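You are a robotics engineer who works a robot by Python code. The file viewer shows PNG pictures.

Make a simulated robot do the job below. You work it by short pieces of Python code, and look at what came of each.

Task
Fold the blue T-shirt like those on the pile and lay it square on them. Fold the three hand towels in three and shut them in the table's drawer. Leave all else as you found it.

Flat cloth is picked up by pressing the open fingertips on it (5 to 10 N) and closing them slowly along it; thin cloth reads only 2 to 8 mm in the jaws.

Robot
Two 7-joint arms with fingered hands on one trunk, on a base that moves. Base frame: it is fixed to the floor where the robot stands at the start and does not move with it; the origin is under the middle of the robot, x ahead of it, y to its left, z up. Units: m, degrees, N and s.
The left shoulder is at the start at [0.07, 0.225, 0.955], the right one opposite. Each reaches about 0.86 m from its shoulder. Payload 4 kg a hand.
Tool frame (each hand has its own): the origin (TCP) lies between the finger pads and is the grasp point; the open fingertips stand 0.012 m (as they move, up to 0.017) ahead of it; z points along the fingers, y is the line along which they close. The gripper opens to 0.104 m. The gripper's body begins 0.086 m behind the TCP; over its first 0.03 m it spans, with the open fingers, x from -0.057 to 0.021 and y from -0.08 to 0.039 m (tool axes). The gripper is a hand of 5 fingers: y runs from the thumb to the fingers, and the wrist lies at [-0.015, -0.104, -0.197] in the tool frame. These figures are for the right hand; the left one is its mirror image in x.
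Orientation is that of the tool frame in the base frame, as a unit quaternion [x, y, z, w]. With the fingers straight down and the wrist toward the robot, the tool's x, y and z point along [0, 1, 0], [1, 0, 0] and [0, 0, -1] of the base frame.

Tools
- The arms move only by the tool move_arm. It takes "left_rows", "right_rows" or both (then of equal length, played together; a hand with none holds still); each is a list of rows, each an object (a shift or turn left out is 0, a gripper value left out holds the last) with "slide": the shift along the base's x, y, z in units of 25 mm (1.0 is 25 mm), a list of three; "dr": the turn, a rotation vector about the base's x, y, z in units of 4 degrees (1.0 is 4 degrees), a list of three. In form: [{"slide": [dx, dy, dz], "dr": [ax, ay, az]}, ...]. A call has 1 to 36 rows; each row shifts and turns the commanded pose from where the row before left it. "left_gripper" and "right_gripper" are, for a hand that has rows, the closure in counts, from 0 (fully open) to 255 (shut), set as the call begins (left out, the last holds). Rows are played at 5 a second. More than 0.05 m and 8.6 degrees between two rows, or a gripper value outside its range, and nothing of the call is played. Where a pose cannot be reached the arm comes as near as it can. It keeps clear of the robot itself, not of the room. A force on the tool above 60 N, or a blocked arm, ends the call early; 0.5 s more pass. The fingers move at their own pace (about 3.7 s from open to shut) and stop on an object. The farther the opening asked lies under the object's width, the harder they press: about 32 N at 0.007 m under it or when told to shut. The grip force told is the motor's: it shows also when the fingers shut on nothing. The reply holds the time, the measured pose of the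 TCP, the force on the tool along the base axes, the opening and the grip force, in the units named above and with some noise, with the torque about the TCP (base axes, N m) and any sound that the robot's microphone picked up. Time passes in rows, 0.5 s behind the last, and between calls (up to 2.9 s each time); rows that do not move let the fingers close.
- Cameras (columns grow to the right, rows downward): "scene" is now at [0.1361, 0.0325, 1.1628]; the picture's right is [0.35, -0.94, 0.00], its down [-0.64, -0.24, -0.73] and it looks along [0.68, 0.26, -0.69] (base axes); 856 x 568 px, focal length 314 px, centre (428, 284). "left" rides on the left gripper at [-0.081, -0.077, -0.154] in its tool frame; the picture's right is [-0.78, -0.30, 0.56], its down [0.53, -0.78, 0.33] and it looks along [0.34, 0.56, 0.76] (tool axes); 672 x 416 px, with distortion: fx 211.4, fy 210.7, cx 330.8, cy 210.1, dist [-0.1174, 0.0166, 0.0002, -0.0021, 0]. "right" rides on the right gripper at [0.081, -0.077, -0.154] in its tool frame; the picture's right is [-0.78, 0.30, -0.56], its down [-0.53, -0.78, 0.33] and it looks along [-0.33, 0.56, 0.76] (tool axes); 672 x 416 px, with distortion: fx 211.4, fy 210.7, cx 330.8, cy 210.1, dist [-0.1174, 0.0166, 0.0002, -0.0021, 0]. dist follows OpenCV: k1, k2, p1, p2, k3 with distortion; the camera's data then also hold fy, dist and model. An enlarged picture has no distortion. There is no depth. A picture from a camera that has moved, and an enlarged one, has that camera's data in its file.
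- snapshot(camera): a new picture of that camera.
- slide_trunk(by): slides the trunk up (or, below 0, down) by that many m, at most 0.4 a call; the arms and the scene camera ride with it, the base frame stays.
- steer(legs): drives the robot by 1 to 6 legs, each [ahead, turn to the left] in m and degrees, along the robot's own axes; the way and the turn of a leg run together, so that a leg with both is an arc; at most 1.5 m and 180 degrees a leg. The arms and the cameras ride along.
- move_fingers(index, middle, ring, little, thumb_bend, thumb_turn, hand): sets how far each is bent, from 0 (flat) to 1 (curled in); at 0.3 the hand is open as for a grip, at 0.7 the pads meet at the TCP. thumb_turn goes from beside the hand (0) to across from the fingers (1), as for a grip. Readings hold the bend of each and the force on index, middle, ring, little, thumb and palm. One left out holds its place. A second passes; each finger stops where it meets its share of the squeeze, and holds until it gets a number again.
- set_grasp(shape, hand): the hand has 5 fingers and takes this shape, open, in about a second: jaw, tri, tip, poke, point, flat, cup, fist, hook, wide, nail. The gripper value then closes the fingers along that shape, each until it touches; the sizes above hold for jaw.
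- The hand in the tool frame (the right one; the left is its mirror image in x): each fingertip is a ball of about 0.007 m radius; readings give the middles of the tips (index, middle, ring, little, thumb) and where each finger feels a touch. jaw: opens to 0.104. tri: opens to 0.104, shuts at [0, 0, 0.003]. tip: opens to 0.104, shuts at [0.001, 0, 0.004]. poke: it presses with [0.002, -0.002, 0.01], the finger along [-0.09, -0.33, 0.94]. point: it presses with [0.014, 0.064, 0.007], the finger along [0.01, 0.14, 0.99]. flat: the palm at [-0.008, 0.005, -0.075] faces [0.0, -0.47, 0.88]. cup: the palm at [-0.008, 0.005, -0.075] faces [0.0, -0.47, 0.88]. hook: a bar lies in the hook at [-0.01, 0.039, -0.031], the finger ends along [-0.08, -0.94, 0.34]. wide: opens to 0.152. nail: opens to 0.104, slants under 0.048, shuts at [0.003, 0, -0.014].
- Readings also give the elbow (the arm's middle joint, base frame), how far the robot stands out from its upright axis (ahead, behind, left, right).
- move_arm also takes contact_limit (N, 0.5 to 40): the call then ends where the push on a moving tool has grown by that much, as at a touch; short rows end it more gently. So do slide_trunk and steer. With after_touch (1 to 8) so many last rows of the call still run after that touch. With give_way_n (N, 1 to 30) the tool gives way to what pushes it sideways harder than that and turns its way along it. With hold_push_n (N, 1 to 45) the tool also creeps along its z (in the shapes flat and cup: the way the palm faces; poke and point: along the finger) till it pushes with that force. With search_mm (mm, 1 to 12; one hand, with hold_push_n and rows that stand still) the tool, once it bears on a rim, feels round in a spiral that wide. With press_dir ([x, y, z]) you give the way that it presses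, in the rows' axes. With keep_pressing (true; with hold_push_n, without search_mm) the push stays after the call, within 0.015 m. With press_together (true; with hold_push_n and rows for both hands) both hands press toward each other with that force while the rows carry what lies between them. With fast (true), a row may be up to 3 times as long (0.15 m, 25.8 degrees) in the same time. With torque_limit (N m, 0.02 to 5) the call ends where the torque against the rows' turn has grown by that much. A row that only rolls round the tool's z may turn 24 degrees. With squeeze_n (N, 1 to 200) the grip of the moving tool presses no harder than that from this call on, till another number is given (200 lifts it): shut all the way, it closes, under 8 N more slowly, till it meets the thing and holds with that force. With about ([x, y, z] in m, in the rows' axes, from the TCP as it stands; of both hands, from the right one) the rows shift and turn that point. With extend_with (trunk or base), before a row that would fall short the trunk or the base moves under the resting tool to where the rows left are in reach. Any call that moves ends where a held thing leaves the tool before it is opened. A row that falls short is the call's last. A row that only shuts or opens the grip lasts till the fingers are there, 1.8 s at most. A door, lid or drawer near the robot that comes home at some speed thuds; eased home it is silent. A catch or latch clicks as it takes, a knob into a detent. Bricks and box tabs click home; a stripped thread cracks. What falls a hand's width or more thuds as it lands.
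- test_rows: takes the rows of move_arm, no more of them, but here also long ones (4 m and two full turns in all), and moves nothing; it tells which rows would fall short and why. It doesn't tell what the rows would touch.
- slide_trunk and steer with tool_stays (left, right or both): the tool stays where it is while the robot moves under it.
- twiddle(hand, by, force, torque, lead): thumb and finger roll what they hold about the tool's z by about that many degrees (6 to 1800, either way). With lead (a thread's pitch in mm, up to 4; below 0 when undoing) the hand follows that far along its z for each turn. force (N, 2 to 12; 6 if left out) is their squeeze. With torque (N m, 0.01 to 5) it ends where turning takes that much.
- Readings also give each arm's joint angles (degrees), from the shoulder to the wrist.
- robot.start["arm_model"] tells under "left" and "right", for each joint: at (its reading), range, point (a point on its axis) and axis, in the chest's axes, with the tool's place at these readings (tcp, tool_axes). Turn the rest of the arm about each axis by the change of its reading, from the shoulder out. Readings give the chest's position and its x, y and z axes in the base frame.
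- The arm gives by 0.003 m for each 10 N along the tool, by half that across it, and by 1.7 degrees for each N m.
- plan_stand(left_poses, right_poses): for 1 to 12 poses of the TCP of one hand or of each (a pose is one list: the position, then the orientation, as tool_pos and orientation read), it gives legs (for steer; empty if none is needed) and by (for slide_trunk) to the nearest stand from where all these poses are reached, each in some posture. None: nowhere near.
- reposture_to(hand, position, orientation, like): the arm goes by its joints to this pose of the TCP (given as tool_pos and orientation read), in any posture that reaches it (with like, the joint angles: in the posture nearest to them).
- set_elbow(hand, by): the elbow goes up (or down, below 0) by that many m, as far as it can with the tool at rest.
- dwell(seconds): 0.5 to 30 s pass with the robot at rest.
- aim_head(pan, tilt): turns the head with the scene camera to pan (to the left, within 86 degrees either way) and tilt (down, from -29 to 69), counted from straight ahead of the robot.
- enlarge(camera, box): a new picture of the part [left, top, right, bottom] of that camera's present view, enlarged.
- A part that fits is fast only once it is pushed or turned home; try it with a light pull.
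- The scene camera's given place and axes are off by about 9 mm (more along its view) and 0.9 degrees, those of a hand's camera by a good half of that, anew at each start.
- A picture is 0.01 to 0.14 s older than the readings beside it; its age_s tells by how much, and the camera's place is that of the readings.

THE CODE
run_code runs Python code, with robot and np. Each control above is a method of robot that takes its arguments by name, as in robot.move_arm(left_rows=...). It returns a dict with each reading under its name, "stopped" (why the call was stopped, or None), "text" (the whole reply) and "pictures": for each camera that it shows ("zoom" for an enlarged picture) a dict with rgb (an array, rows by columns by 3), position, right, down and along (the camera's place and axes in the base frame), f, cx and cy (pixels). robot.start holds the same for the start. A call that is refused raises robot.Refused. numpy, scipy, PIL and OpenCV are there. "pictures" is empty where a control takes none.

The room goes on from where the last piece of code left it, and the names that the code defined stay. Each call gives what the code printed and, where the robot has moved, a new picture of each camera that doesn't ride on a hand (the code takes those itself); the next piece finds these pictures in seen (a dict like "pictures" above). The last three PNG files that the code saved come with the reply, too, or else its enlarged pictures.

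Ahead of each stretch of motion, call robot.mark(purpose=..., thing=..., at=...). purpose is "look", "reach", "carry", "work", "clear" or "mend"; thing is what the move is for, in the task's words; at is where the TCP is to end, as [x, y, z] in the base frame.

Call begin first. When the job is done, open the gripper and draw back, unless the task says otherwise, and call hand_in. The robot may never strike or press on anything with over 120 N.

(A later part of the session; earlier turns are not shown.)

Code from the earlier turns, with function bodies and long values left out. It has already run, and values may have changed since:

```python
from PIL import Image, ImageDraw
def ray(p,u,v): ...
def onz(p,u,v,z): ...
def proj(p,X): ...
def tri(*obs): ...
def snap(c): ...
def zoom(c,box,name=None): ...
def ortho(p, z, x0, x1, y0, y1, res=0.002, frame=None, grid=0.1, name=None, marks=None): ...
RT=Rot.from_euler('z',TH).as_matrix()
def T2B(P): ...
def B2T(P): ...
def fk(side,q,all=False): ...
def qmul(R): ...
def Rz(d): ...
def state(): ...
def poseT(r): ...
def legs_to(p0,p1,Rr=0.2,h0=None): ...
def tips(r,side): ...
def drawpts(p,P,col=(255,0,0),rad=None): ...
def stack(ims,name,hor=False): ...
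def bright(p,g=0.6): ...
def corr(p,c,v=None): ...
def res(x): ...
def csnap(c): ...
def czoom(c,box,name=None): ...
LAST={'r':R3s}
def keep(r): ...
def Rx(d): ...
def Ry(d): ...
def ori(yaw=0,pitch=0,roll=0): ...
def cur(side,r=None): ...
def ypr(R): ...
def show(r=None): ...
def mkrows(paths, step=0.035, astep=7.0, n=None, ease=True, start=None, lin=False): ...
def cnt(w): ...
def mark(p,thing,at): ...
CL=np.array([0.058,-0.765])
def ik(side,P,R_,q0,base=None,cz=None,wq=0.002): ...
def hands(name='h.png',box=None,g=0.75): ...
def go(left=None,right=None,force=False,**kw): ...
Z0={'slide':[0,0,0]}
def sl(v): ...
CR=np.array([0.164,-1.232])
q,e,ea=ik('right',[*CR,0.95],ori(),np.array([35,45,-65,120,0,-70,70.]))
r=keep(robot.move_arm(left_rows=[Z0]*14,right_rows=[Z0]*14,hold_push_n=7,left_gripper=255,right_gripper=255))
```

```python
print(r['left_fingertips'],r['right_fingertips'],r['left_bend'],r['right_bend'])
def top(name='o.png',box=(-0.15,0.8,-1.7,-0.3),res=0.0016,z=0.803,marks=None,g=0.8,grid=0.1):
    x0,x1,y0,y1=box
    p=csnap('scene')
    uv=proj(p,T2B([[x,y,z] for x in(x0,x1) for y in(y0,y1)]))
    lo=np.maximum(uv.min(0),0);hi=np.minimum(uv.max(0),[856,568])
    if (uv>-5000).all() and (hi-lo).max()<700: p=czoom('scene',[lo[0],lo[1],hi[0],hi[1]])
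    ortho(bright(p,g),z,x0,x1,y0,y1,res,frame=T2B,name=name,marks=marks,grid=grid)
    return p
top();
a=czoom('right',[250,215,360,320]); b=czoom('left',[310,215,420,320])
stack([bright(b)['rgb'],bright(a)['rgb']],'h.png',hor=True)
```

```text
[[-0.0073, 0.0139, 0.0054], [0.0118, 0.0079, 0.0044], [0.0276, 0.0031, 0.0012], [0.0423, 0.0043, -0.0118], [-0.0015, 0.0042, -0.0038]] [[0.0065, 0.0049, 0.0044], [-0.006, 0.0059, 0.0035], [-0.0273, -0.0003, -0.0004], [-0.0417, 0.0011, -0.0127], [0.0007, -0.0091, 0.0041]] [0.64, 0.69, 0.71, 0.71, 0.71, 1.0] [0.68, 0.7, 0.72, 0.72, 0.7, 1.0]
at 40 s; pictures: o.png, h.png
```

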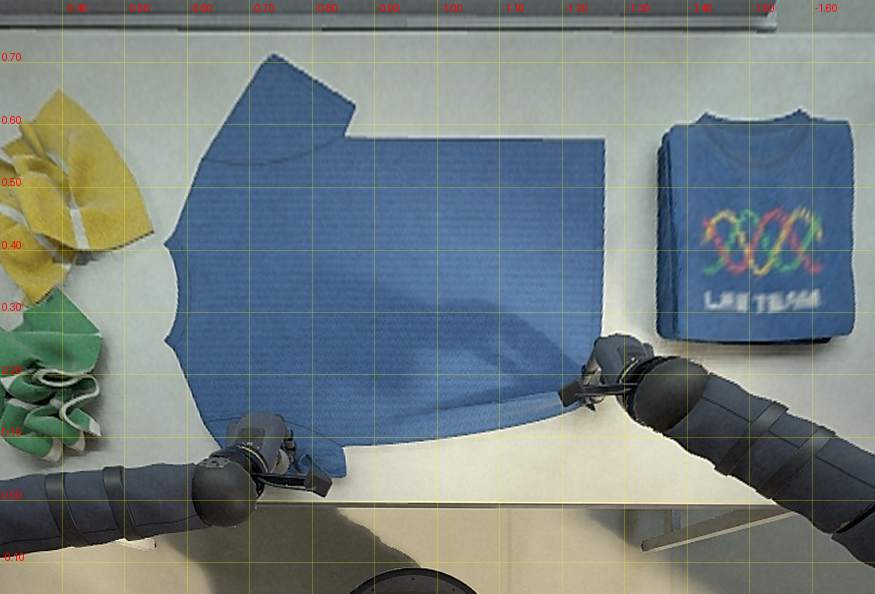

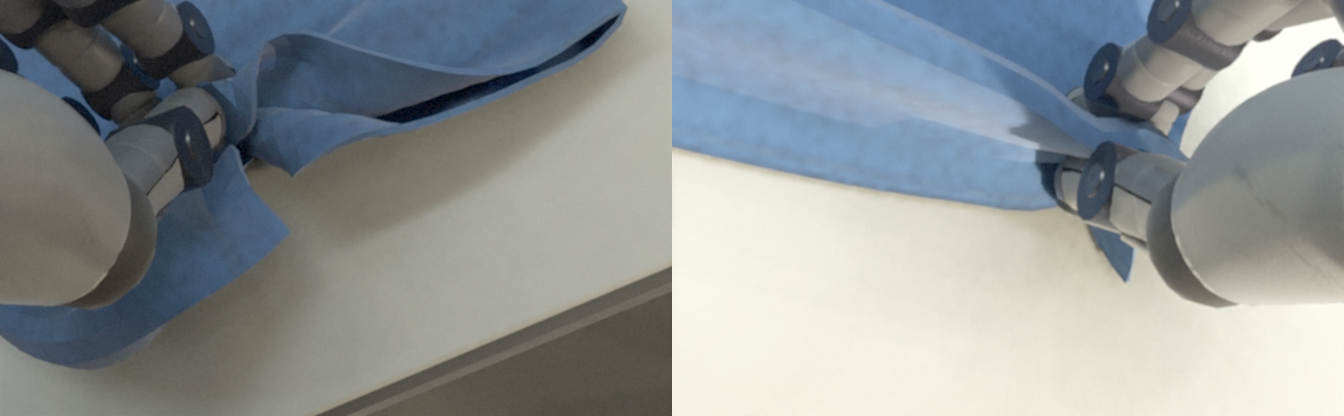

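```python
mark('work','blue T-shirt',[CL[0]-0.135,CL[1],0.835])
r=go(left=[([*CL,0.838],ori())],right=[([*CR,0.832],ori())],step=0.01,quiet=True)
r=keep(robot.steer(legs=[[-0.135,0]]))
show()
top();hands(box=[230,140,500,370])
```

```text
t 43.3 stopped: None | base [-0.451 -0.961 -0.1  ] chest z 1.3053
  left [-0.0783 -0.764   0.8354] ypr [0.1 0.4 0.1] F [ 1.2 -2.   0.3] w 0.0028 g 32.1 ff [0.0, 0.0, 0.0, 0.1, 0.0, 0.1] q [36.0, 56.6, -90.3, 124.0, -0.8, -67.6, 90.5] elb [-0.26 -0.47  1.14]
  right [ 0.0267 -1.2326  0.8293] ypr [ 0.1  0.3 -0.1] F [2.1 0.4 0.8] w 0.0 g 32.4 ff [0.0, 0.1, 0.0, 0.0, 0.2, 0.0] q [25.0, 56.5, -61.2, 106.5, 16.3, -51.3, 63.7] elb [-0.28 -1.45  1.13]
at 44 s; pictures: scene, o.png, h.png
```

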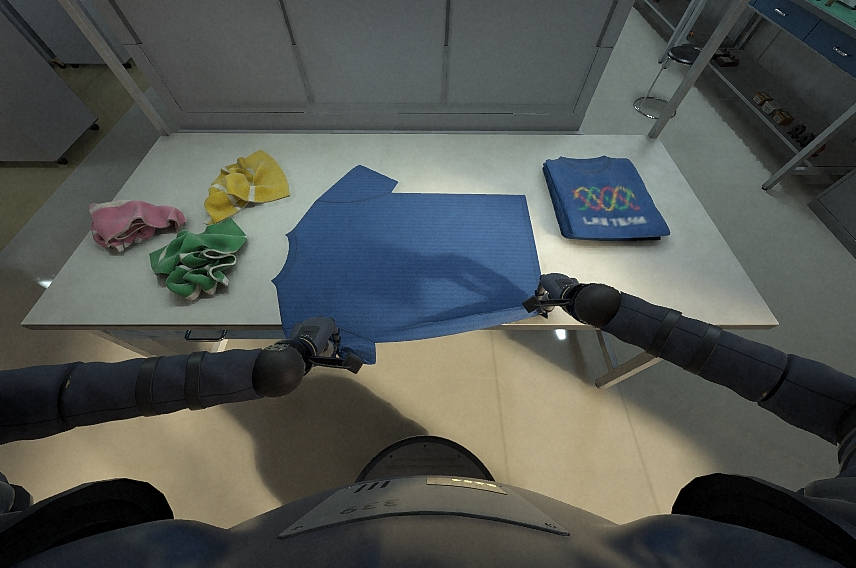

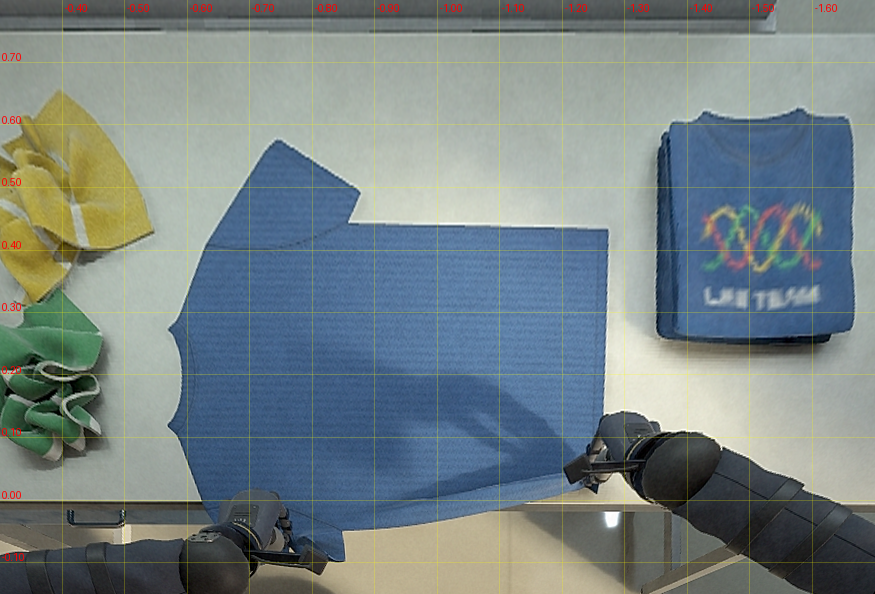

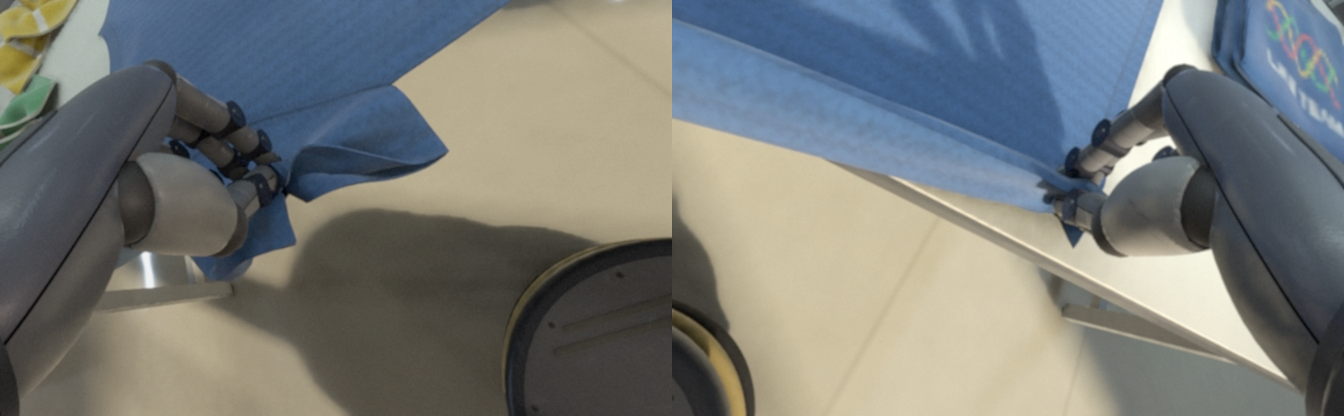

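```python
fL,fR=0.061,0.050; z0=0.802
mark('work','blue T-shirt',[fL+0.125,-0.77,0.83])
r=go(left=[([fL-0.09,-0.765,z0+0.095],ori()),([fL-0.01,-0.767,z0+0.135],ori()),([fL+0.07,-0.769,z0+0.115],ori()),([fL+0.125,-0.77,z0+0.06],ori())],
     right=[([fR-0.01,-1.233,z0+0.055],ori()),([fR+0.015,-1.234,z0+0.075],ori()),([fR+0.045,-1.235,z0+0.065],ori()),([fR+0.06,-1.235,z0+0.04],ori())],step=0.02)
top();hands(box=[230,120,560,380])
```

```text
t 47.6 stopped: None | base [-0.451 -0.961 -0.1  ] chest z 1.3054
  left [ 0.1873 -0.77    0.8617] ypr [ 0.1 -0.1  0.3] F [ 0.2 -2.2  2.1] w 0.0028 g 32.1 ff [0.0, 0.1, 0.0, 0.0, 0.0, 0.0] q [56.7, 35.3, -81.7, 78.4, 31.9, -50.8, 60.8] elb [-0.14 -0.56  1.15]
  right [ 0.111  -1.2348  0.8415] ypr [-0.   0.  -0.2] F [-0.1  1.2  2.1] w 0.0 g 32.4 ff [0.0, 0.1, 0.1, 0.0, 0.0, 0.0] q [34.5, 48.8, -60.0, 92.7, 26.1, -50.1, 52.0] elb [-0.24 -1.42  1.12]
   ["left joints allow a turn about the tool's z of: [30.0, -100.0]", "right joints allow a turn about the tool's z of: [160.0, -30.0]"]
at 48 s; pictures: scene, o.png, h.png
```

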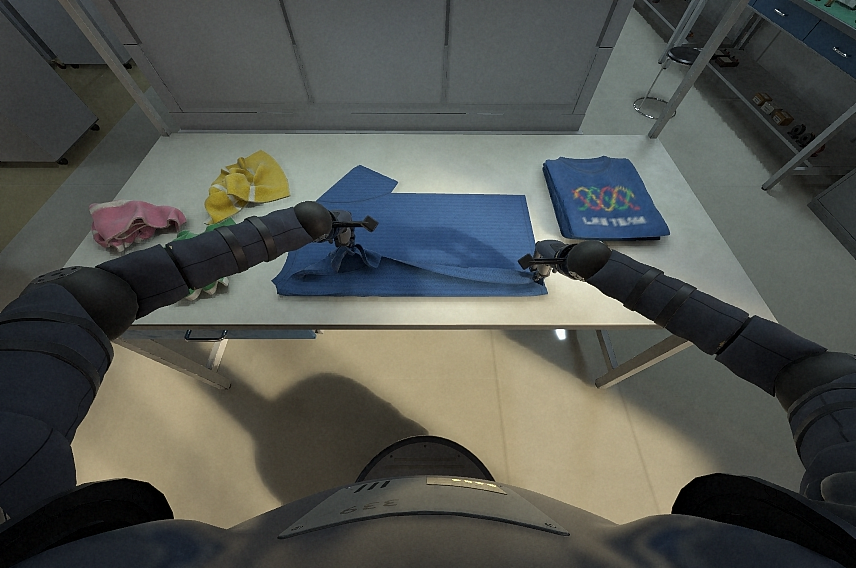

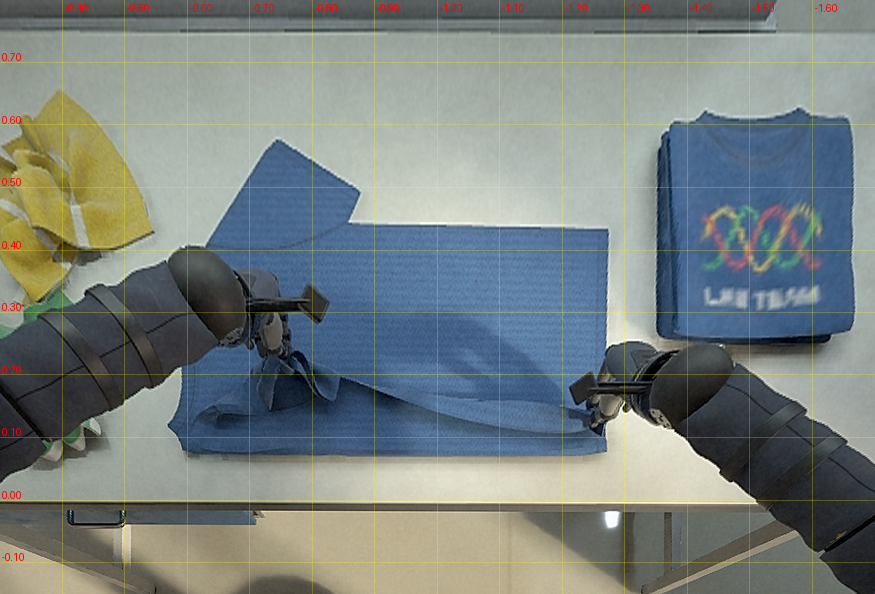

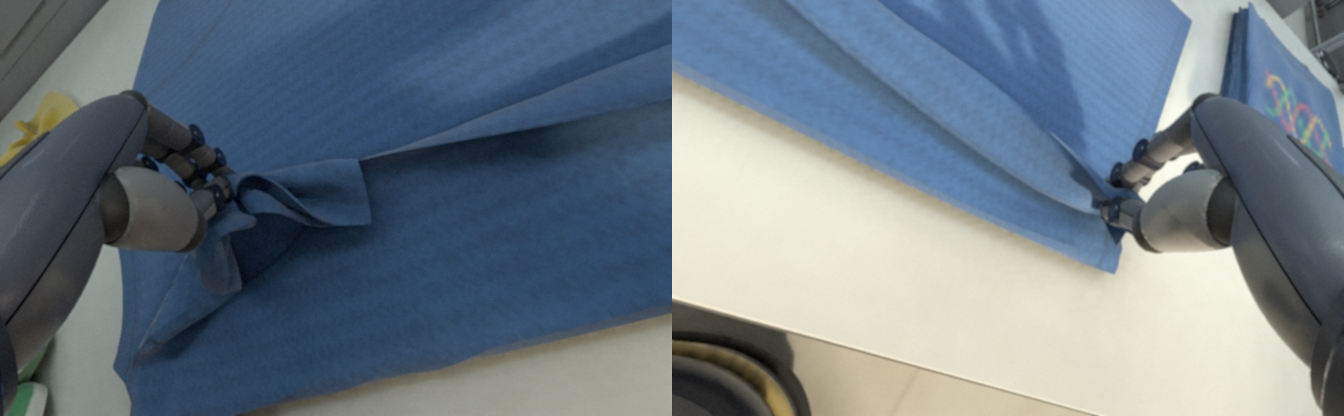

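```python
r=go(left=[([fL+0.125,-0.77,z0+0.024],ori())],right=[([fR+0.022,-1.235,z0+0.022],ori())],step=0.012,quiet=True)
top('o1.png',box=(-0.05,0.4,-1.35,-0.5),res=0.001)
mark('clear','blue T-shirt',[fL+0.15,-0.77,0.83])
r=go(left=[([fL+0.15,-0.77,z0+0.028],ori(0,-10))],right=[([fR+0.047,-1.235,z0+0.026],ori(0,-10))],n=9,ease=False,lg=cnt(0.05),rg=cnt(0.05),still=1)
top('o2.png',box=(-0.05,0.4,-1.35,-0.5),res=0.001);hands(box=[250,140,500,370])
```

```text
t 51.7 stopped: None | base [-0.451 -0.961 -0.1  ] chest z 1.305
  left [ 0.2109 -0.7703  0.8302] ypr [-0.  -9.7 -0.2] F [ 0.  -1.2  0. ] w 0.0504 g 0.1 ff [0.0, 0.0, 0.0, 0.0, 0.1, 0.0] q [50.2, 32.3, -78.8, 72.2, 14.3, -41.7, 69.7] elb [-0.15 -0.58  1.12]
  right [ 0.0969 -1.2351  0.8271] ypr [ 0.  -9.9  0.3] F [-1.1  0.2 -0.2] w 0.0507 g 0.1 ff [0.1, 0.0, 0.1, 0.1, 0.1, 0.0] q [24.9, 50.3, -57.3, 96.4, 6.2, -42.7, 65.4] elb [-0.27 -1.43  1.11]
   ["left joints allow a turn about the tool's z of: [30.0, -100.0]", "right joints allow a turn about the tool's z of: [190.0, -40.0]"]
at 52 s; pictures: scene, o1.png, o2.png, h.png
```

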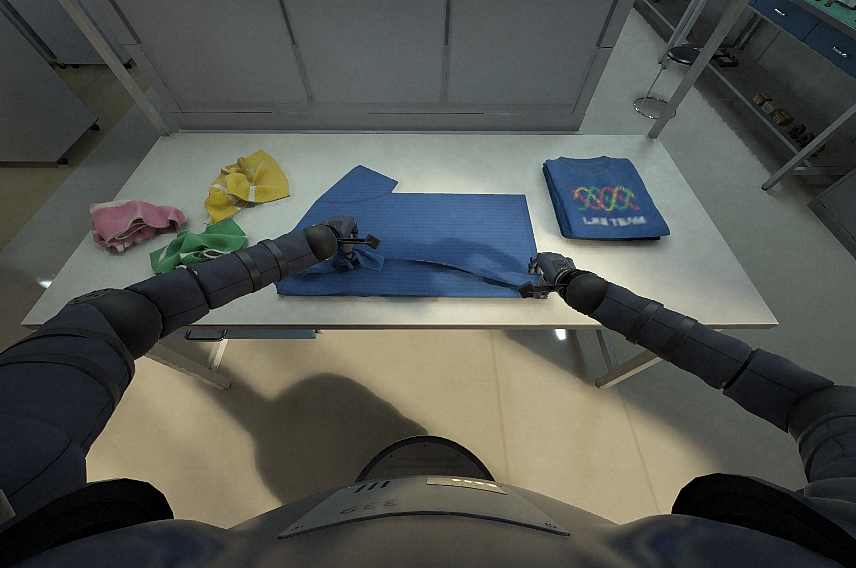

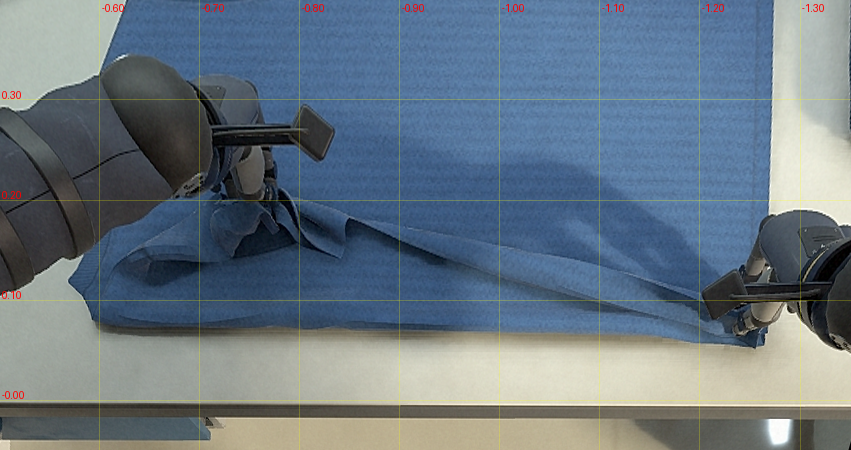

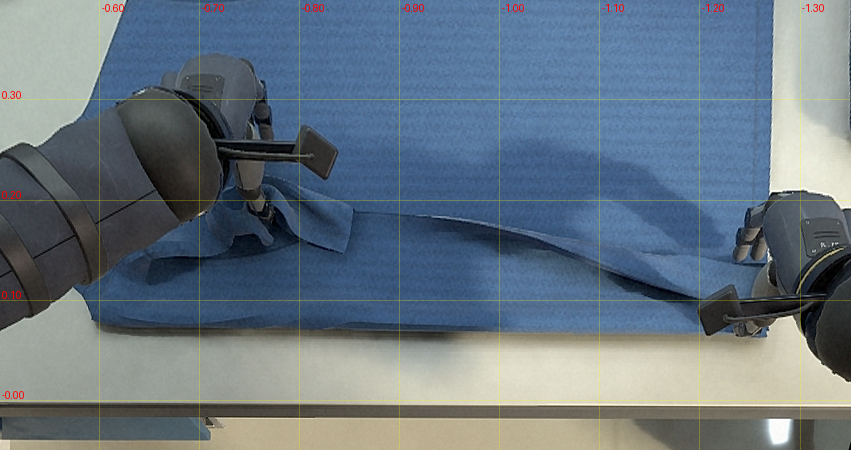

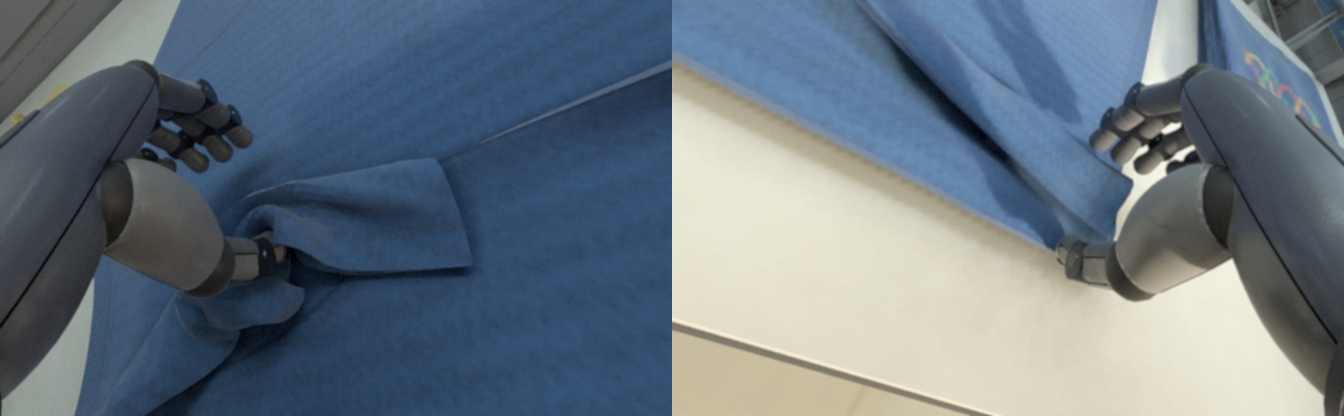

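```python
mark('work','blue T-shirt',[0.30,-0.77,0.83])
r=go(left=[([0.27,-0.77,0.830],ori(0,-12))],right=[([0.155,-1.235,0.828],ori(0,-12))],step=0.015)
top('o2.png',box=(-0.05,0.4,-1.35,-0.5),res=0.001);hands(box=[250,140,500,370])
```

```text
t 53.9 stopped: None | base [-0.451 -0.961 -0.1  ] chest z 1.3048
  left [ 0.2702 -0.7696  0.8301] ypr [ -0.1 -12.2  -0.1] F [-0.7 -1.3  1.1] w 0.0504 g 0.1 ff [0.0, 0.1, 0.1, 0.1, 0.0, 0.0] q [54.3, 24.1, -79.6, 54.1, 17.5, -32.3, 65.6] elb [-0.12 -0.62  1.13]
  right [ 0.1543 -1.2346  0.8286] ypr [  0.2 -12.   -0.2] F [ 1.8 -1.4  0.5] w 0.0504 g 0.1 ff [0.0, 0.1, 0.1, 0.1, 0.0, 0.0] q [31.0, 44.2, -57.6, 85.4, 8.7, -38.9, 60.3] elb [-0.24 -1.4   1.1 ]
   ["left joints allow a turn about the tool's z of: [20.0, -70.0]", "right joints allow a turn about the tool's z of: [160.0, -30.0]"]
at 54 s; pictures: scene, o2.png, h.png
```

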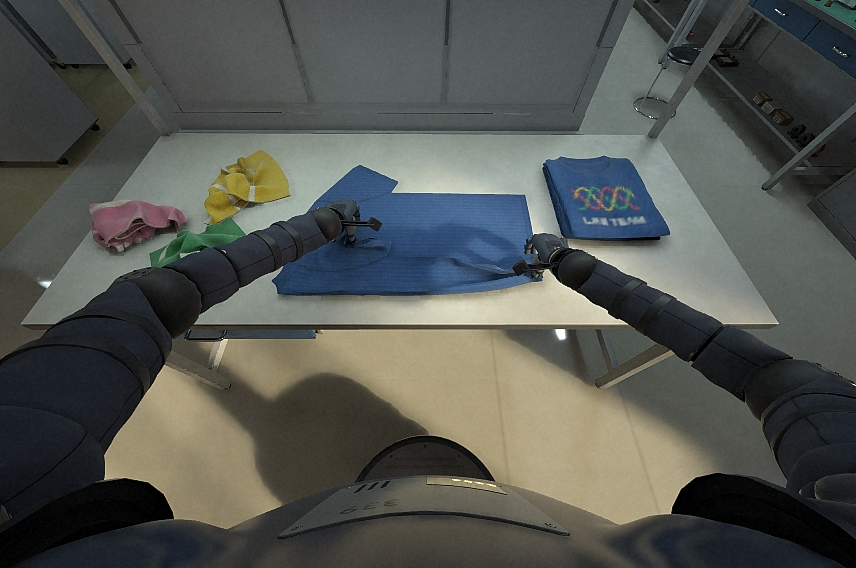

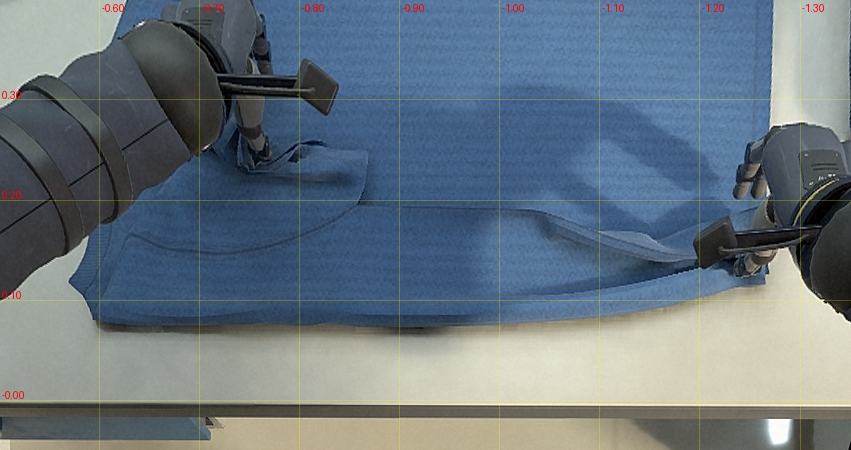

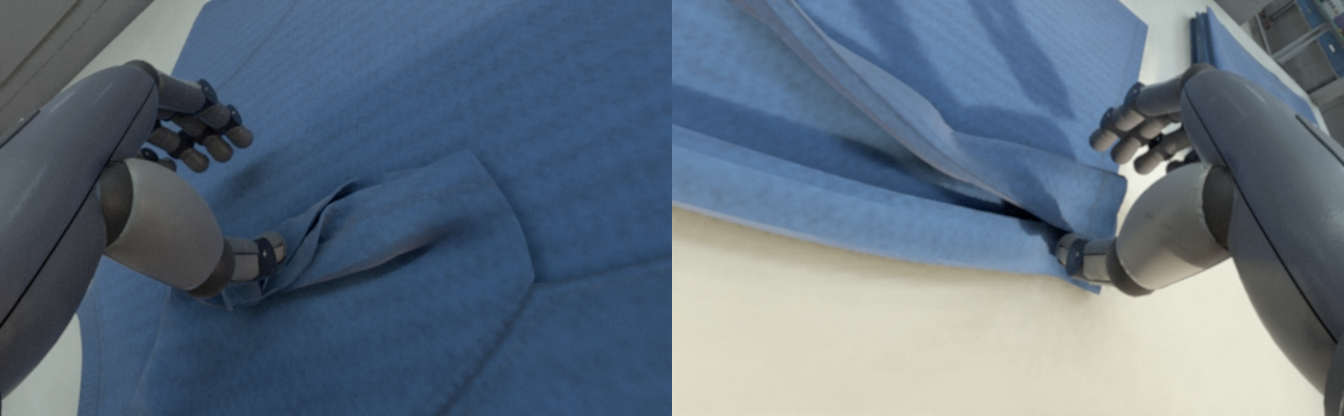

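```python
a=czoom('right',[215,190,385,330]); Image.fromarray(bright(a)['rgb']).resize((1008,624),Image.LANCZOS).save('a.png')
b=czoom('scene',[440,225,570,311]); Image.fromarray(bright(b,0.6)['rgb']).save('b.png')
c=czoom('scene',[290,200,420,290]); Image.fromarray(bright(c,0.6)['rgb']).save('c.png')
print(B2T(tips(LAST['r'],'right')).round(4),B2T(tips(LAST['r'],'left')).round(4))
```

```text
[[ 0.1867 -1.2277  0.8307]
 [ 0.1878 -1.2452  0.8305]
 [ 0.1869 -1.2612  0.8356]
 [ 0.1848 -1.2776  0.848 ]
 [ 0.1217 -1.2345  0.8199]] [[ 0.3024 -0.7761  0.8325]
 [ 0.3025 -0.759   0.8329]
 [ 0.303  -0.7414  0.8356]
 [ 0.3013 -0.7268  0.8486]
 [ 0.2392 -0.7689  0.8206]]
at 54 s; pictures: a.png, b.png, c.png
```

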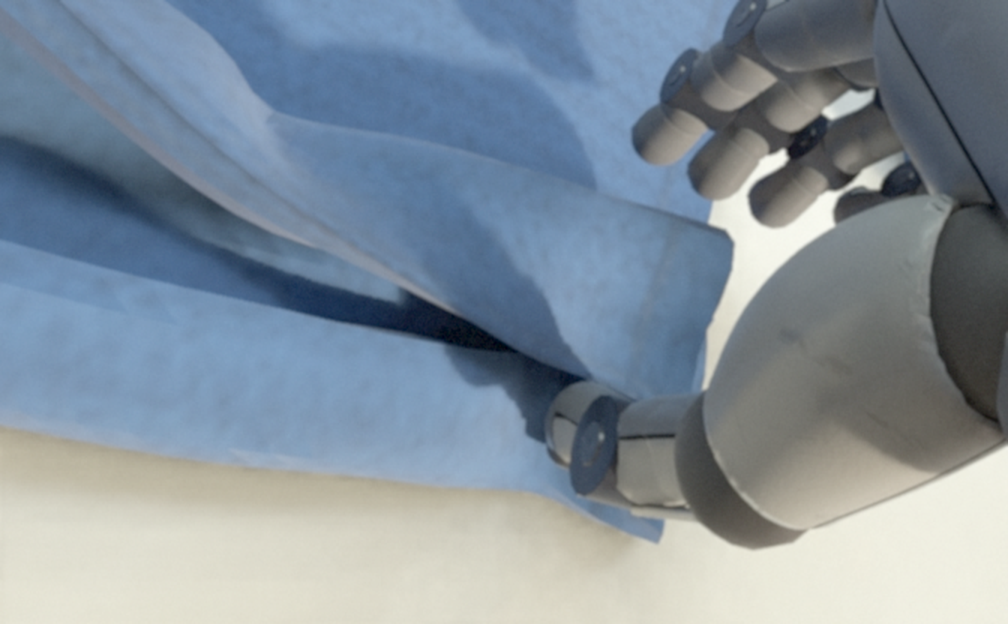

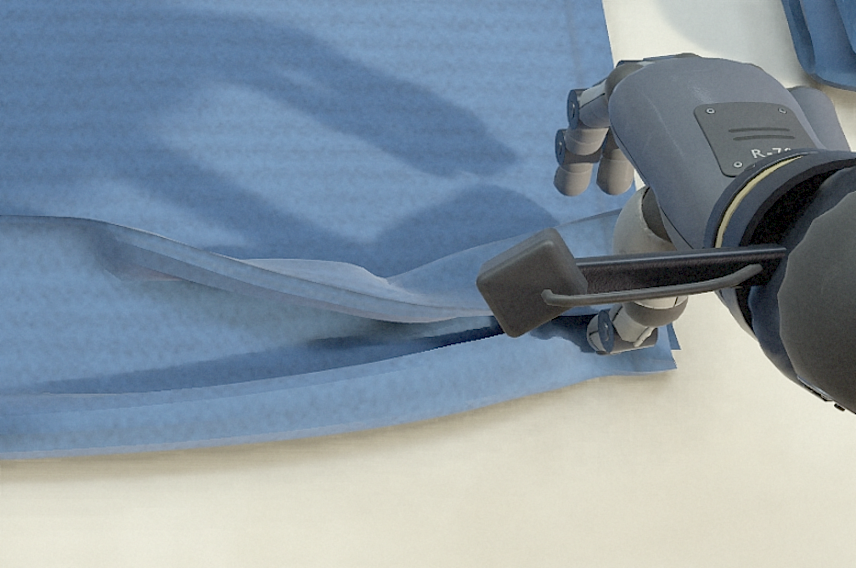

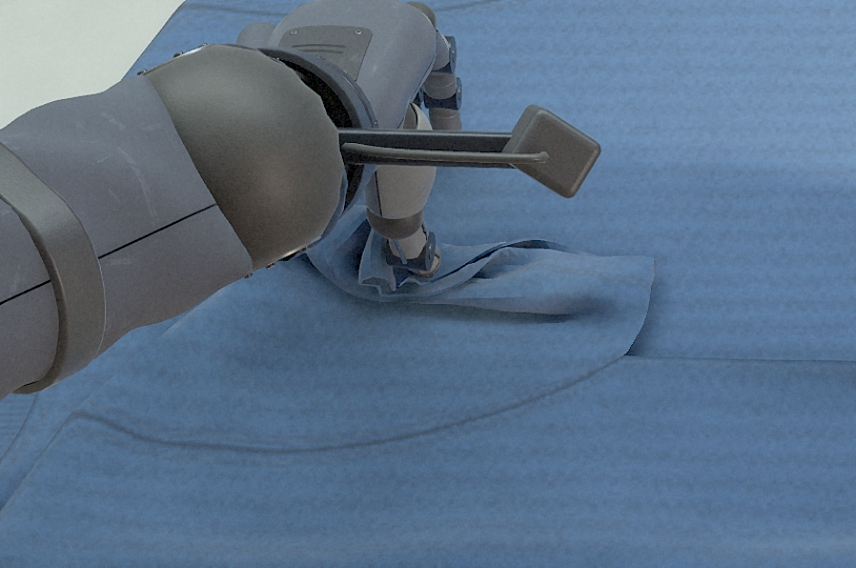

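```python
def tipT(side,i): return np.array(LAST['r'][side+'_fingertips'][i])
def at_tip(side,i,P,R_): return (np.array(P)-R_@tipT(side,i),R_)
mark('mend','blue T-shirt',[0.10,-1.235,0.83])
r=go(left=[at_tip('left',4,[0.262,-0.767,0.823],ori(0,-18)),at_tip('left',4,[0.29,-0.762,0.828],ori(0,-24)),at_tip('left',4,[0.305,-0.76,0.85],ori(0,-28))],
     right=[at_tip('right',4,[0.124,-1.236,0.8125],ori(0,-25)),at_tip('right',4,[0.10,-1.237,0.812],ori(0,-25)),at_tip('right',4,[0.074,-1.238,0.812],ori(0,-25))],step=0.012,astep=4)
top('o2.png',box=(-0.05,0.5,-1.35,-0.5),res=0.001);hands(box=[250,140,500,370])
```

```text
t 56.7 stopped: None | base [-0.451 -0.961 -0.1  ] chest z 1.3047
  left [ 0.3321 -0.7608  0.867 ] ypr [  0.2 -28.1  -0.3] F [ 1.3 -1.4  0.3] w 0.0504 g 0.1 ff [0.0, 0.1, 0.0, 0.0, 0.0, 0.1] q [51.8, 18.6, -69.0, 43.1, -16.2, -22.0, 85.3] elb [-0.12 -0.65  1.11]
  right [ 0.1045 -1.2384  0.8278] ypr [ -0.3 -25.    0.2] F [ 3.8 -0.5  1.3] w 0.0504 g 0.2 ff [0.0, 0.0, 0.1, 0.0, 0.0, 0.1] q [10.0, 45.1, -43.6, 95.0, -24.2, -34.0, 79.0] elb [-0.32 -1.41  1.07]
   ["left joints allow a turn about the tool's z of: [50.0, -60.0]", "right joints allow a turn about the tool's z of: [210.0, -310.0]"]
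at 57 s; pictures: scene, o2.png, h.png
```

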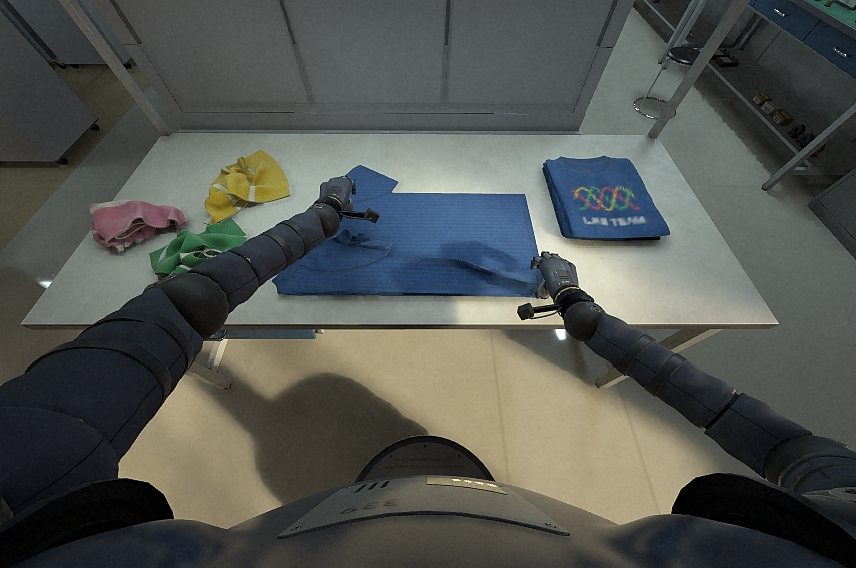

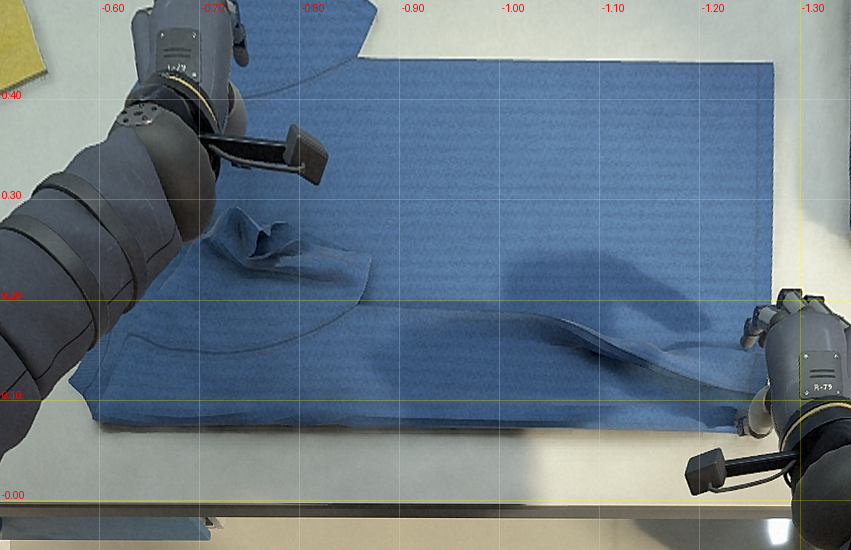

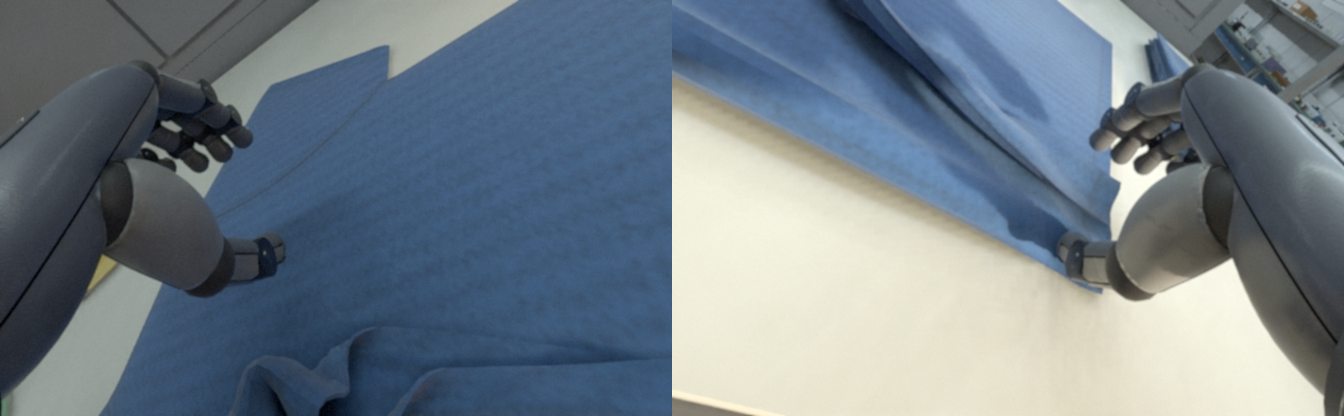

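```python
mark('mend','blue T-shirt',[0.21,-1.255,0.84])
O=ori(0,-25)
r=go(right=[at_tip('right',4,[0.076,-1.23,0.835],O),at_tip('right',4,[0.105,-1.17,0.834],O),at_tip('right',4,[0.112,-1.155,0.8205],O),at_tip('right',4,[0.15,-1.185,0.8205],O),at_tip('right',4,[0.178,-1.235,0.8215],O),at_tip('right',4,[0.205,-1.25,0.832],O)],step=0.014,astep=4)
top('o2.png',box=(-0.05,0.5,-1.35,-0.5),res=0.001);hands(box=[250,140,500,400])
```

```text
t 61.2 stopped: None | base [-0.451 -0.961 -0.1  ] chest z 1.305
  left [ 0.3324 -0.7609  0.867 ] ypr [  0.2 -28.1  -0.1] F [ 1.7 -0.8  0.2] w 0.0504 g 0.1 ff [0.0, 0.1, 0.0, 0.0, 0.0, 0.0] q [51.8, 18.6, -68.9, 43.0, -16.3, -21.9, 85.3] elb [-0.12 -0.65  1.11]
  right [ 0.2347 -1.2508  0.8476] ypr [ -0.3 -25.    0.2] F [ 1.9  1.  -2. ] w 0.0515 g 0.1 ff [0.0, 0.0, 0.0, 0.0, 0.0, 0.0] q [32.5, 36.7, -51.1, 70.5, -7.6, -25.1, 66.9] elb [-0.22 -1.37  1.08]
   ["right joints allow a turn about the tool's z of: [140.0, -100.0]"]
at 61 s; pictures: scene, o2.png, h.png
```

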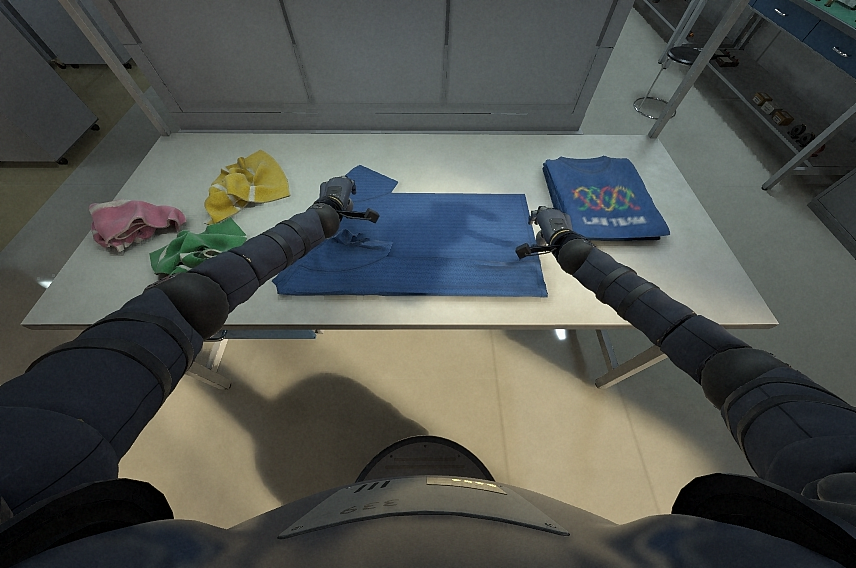

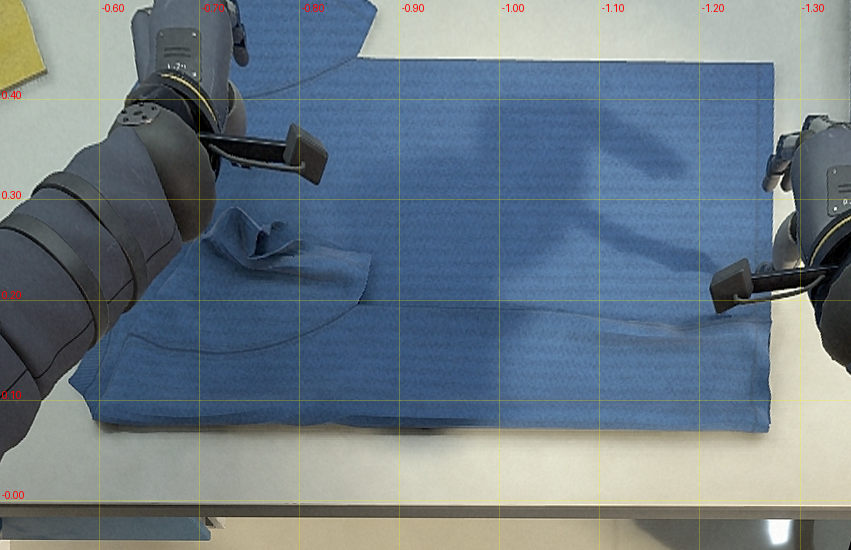

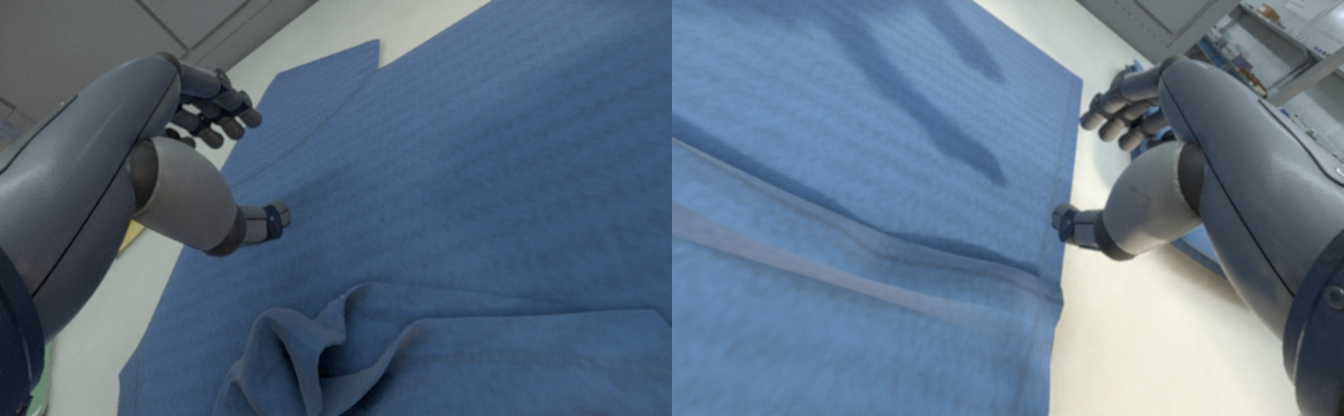

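```python
c=czoom('scene',[305,215,405,275]); Image.fromarray(bright(c,0.55)['rgb']).save('c.png')
a=czoom('left',[290,270,520,416]); Image.fromarray(bright(a,0.55)['rgb']).save('a.png')
p=csnap('scene')
print([B2T(onz(p,u,v,0.803)).round(3) for u,v in [(360,165),(397,181),(525.5,194.5),(548,297),(279,295),(273,281)]])
```

```text
[array([ 0.574, -0.746,  0.803]), array([ 0.496, -0.873,  0.803]), array([ 0.434, -1.275,  0.803]), array([ 0.068, -1.269,  0.803]), array([ 0.076, -0.598,  0.803]), array([ 0.118, -0.573,  0.803])]
at 61 s; pictures: c.png, a.png
```

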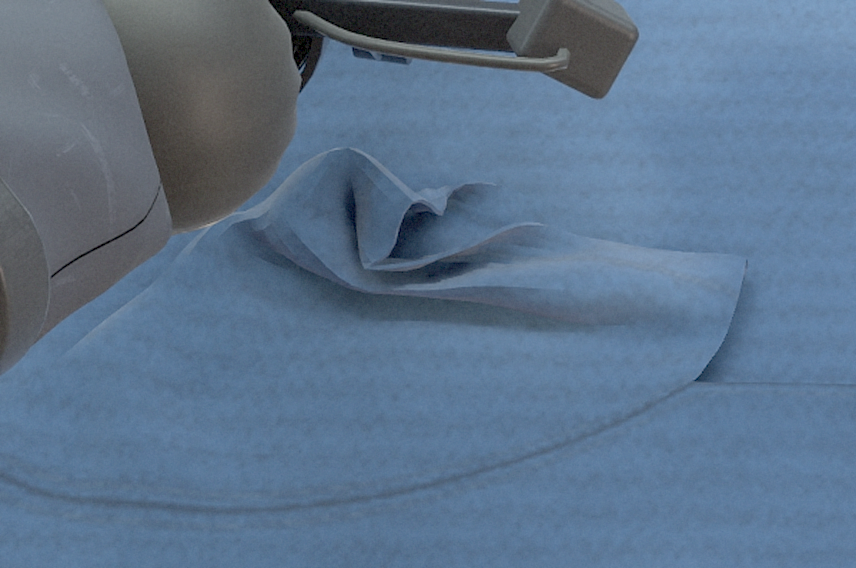

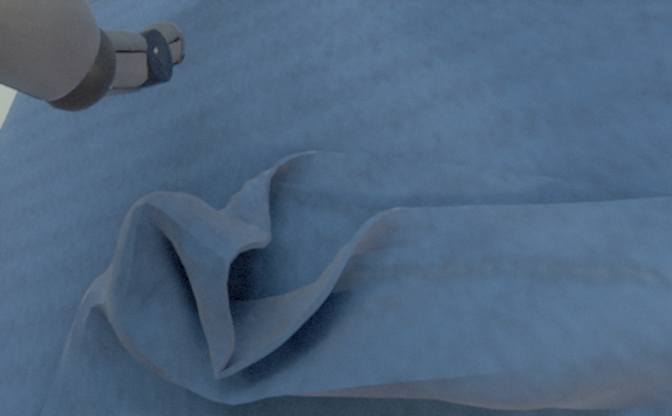

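```python
mark('mend','blue T-shirt',[0.35,-0.745,0.86])
O=ori(0,-28)
r=go(left=[at_tip('left',4,[0.225,-0.75,0.848],O),at_tip('left',4,[0.208,-0.748,0.821],O),at_tip('left',4,[0.26,-0.747,0.819],O),at_tip('left',4,[0.31,-0.745,0.820],O),at_tip('left',4,[0.325,-0.745,0.84],O)],step=0.018,astep=4)
top('o2.png',box=(-0.05,0.5,-1.35,-0.5),res=0.001)
a=czoom('left',[290,270,520,416]); Image.fromarray(bright(a,0.55)['rgb']).save('a.png')
```

```text
t 64.6 stopped: None | base [-0.451 -0.961 -0.1  ] chest z 1.3051
  left [ 0.3521 -0.7459  0.8581] ypr [ -0.1 -27.8   0.3] F [ 1.9 -0.1 -0.2] w 0.0498 g 0.1 ff [0.0, 0.1, 0.0, 0.0, 0.0, 0.1] q [53.9, 12.2, -64.5, 26.9, -22.9, -12.3, 87.2] elb [-0.11 -0.68  1.12]
  right [ 0.2349 -1.2506  0.8474] ypr [ -0.3 -25.    0.2] F [ 2.4 -0.4 -2. ] w 0.0515 g 0.0 ff [0.1, 0.0, 0.1, 0.2, 0.1, 0.0] q [32.5, 36.6, -51.1, 70.3, -7.7, -25.0, 66.9] elb [-0.22 -1.37  1.08]
   ["left joints allow a turn about the tool's z of: [20.0, -30.0]"]
at 65 s; pictures: scene, o2.png, a.png
```

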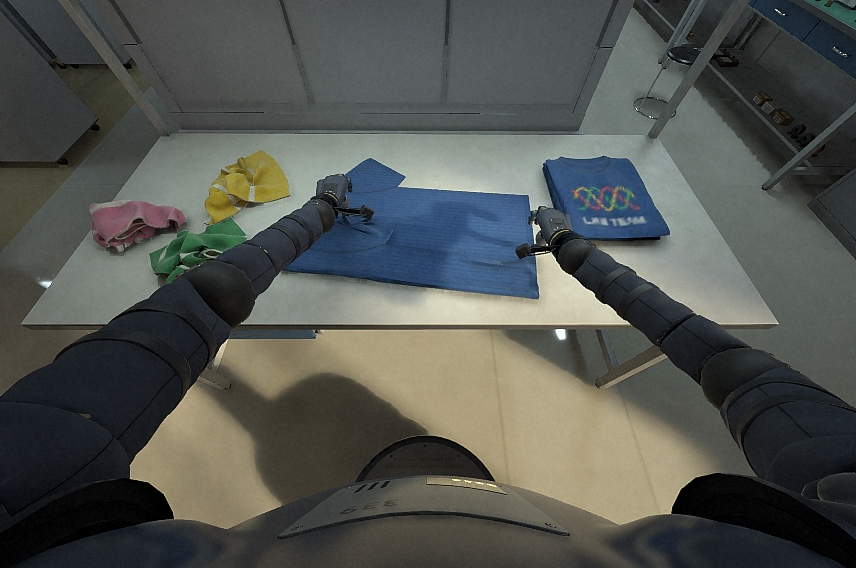

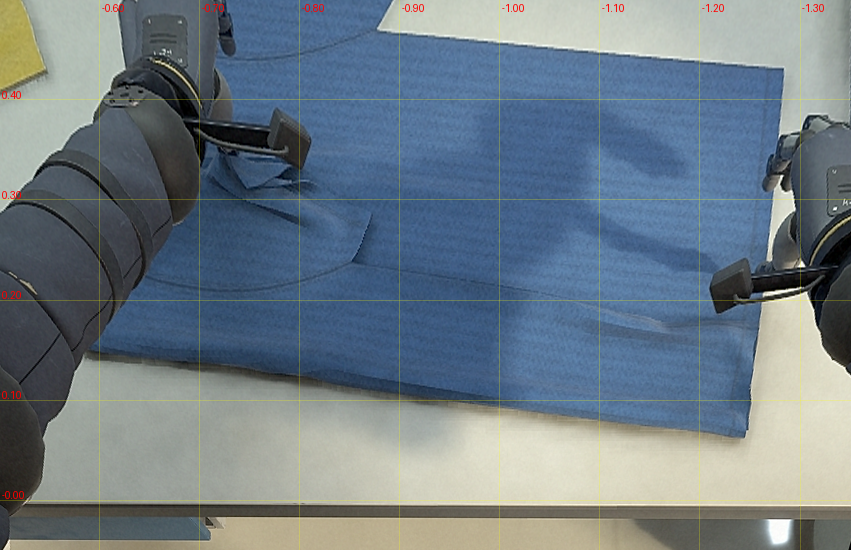

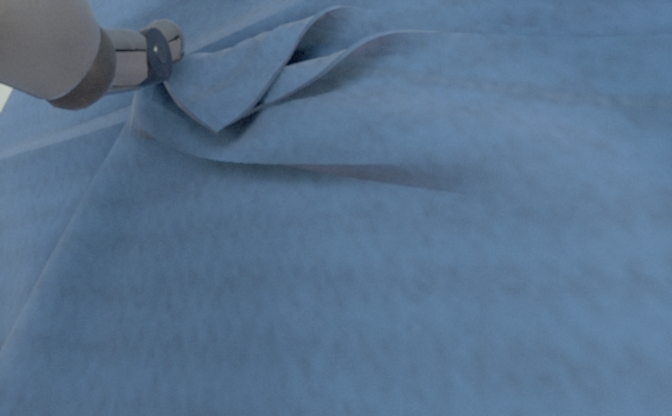

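```python
top('o2.png',box=(-0.05,0.7,-1.35,-0.45),res=0.0012)
L=csnap('left'); ortho(bright(L,0.6),0.806,0.0,0.7,-1.2,-0.45,0.001,frame=T2B,name='a.png');
R_=csnap('right'); ortho(bright(R_,0.8),0.806,0.0,0.7,-1.35,-0.5,0.001,frame=T2B,name='b.png');
```

```text
at 65 s; pictures: o2.png, a.png, b.png
```

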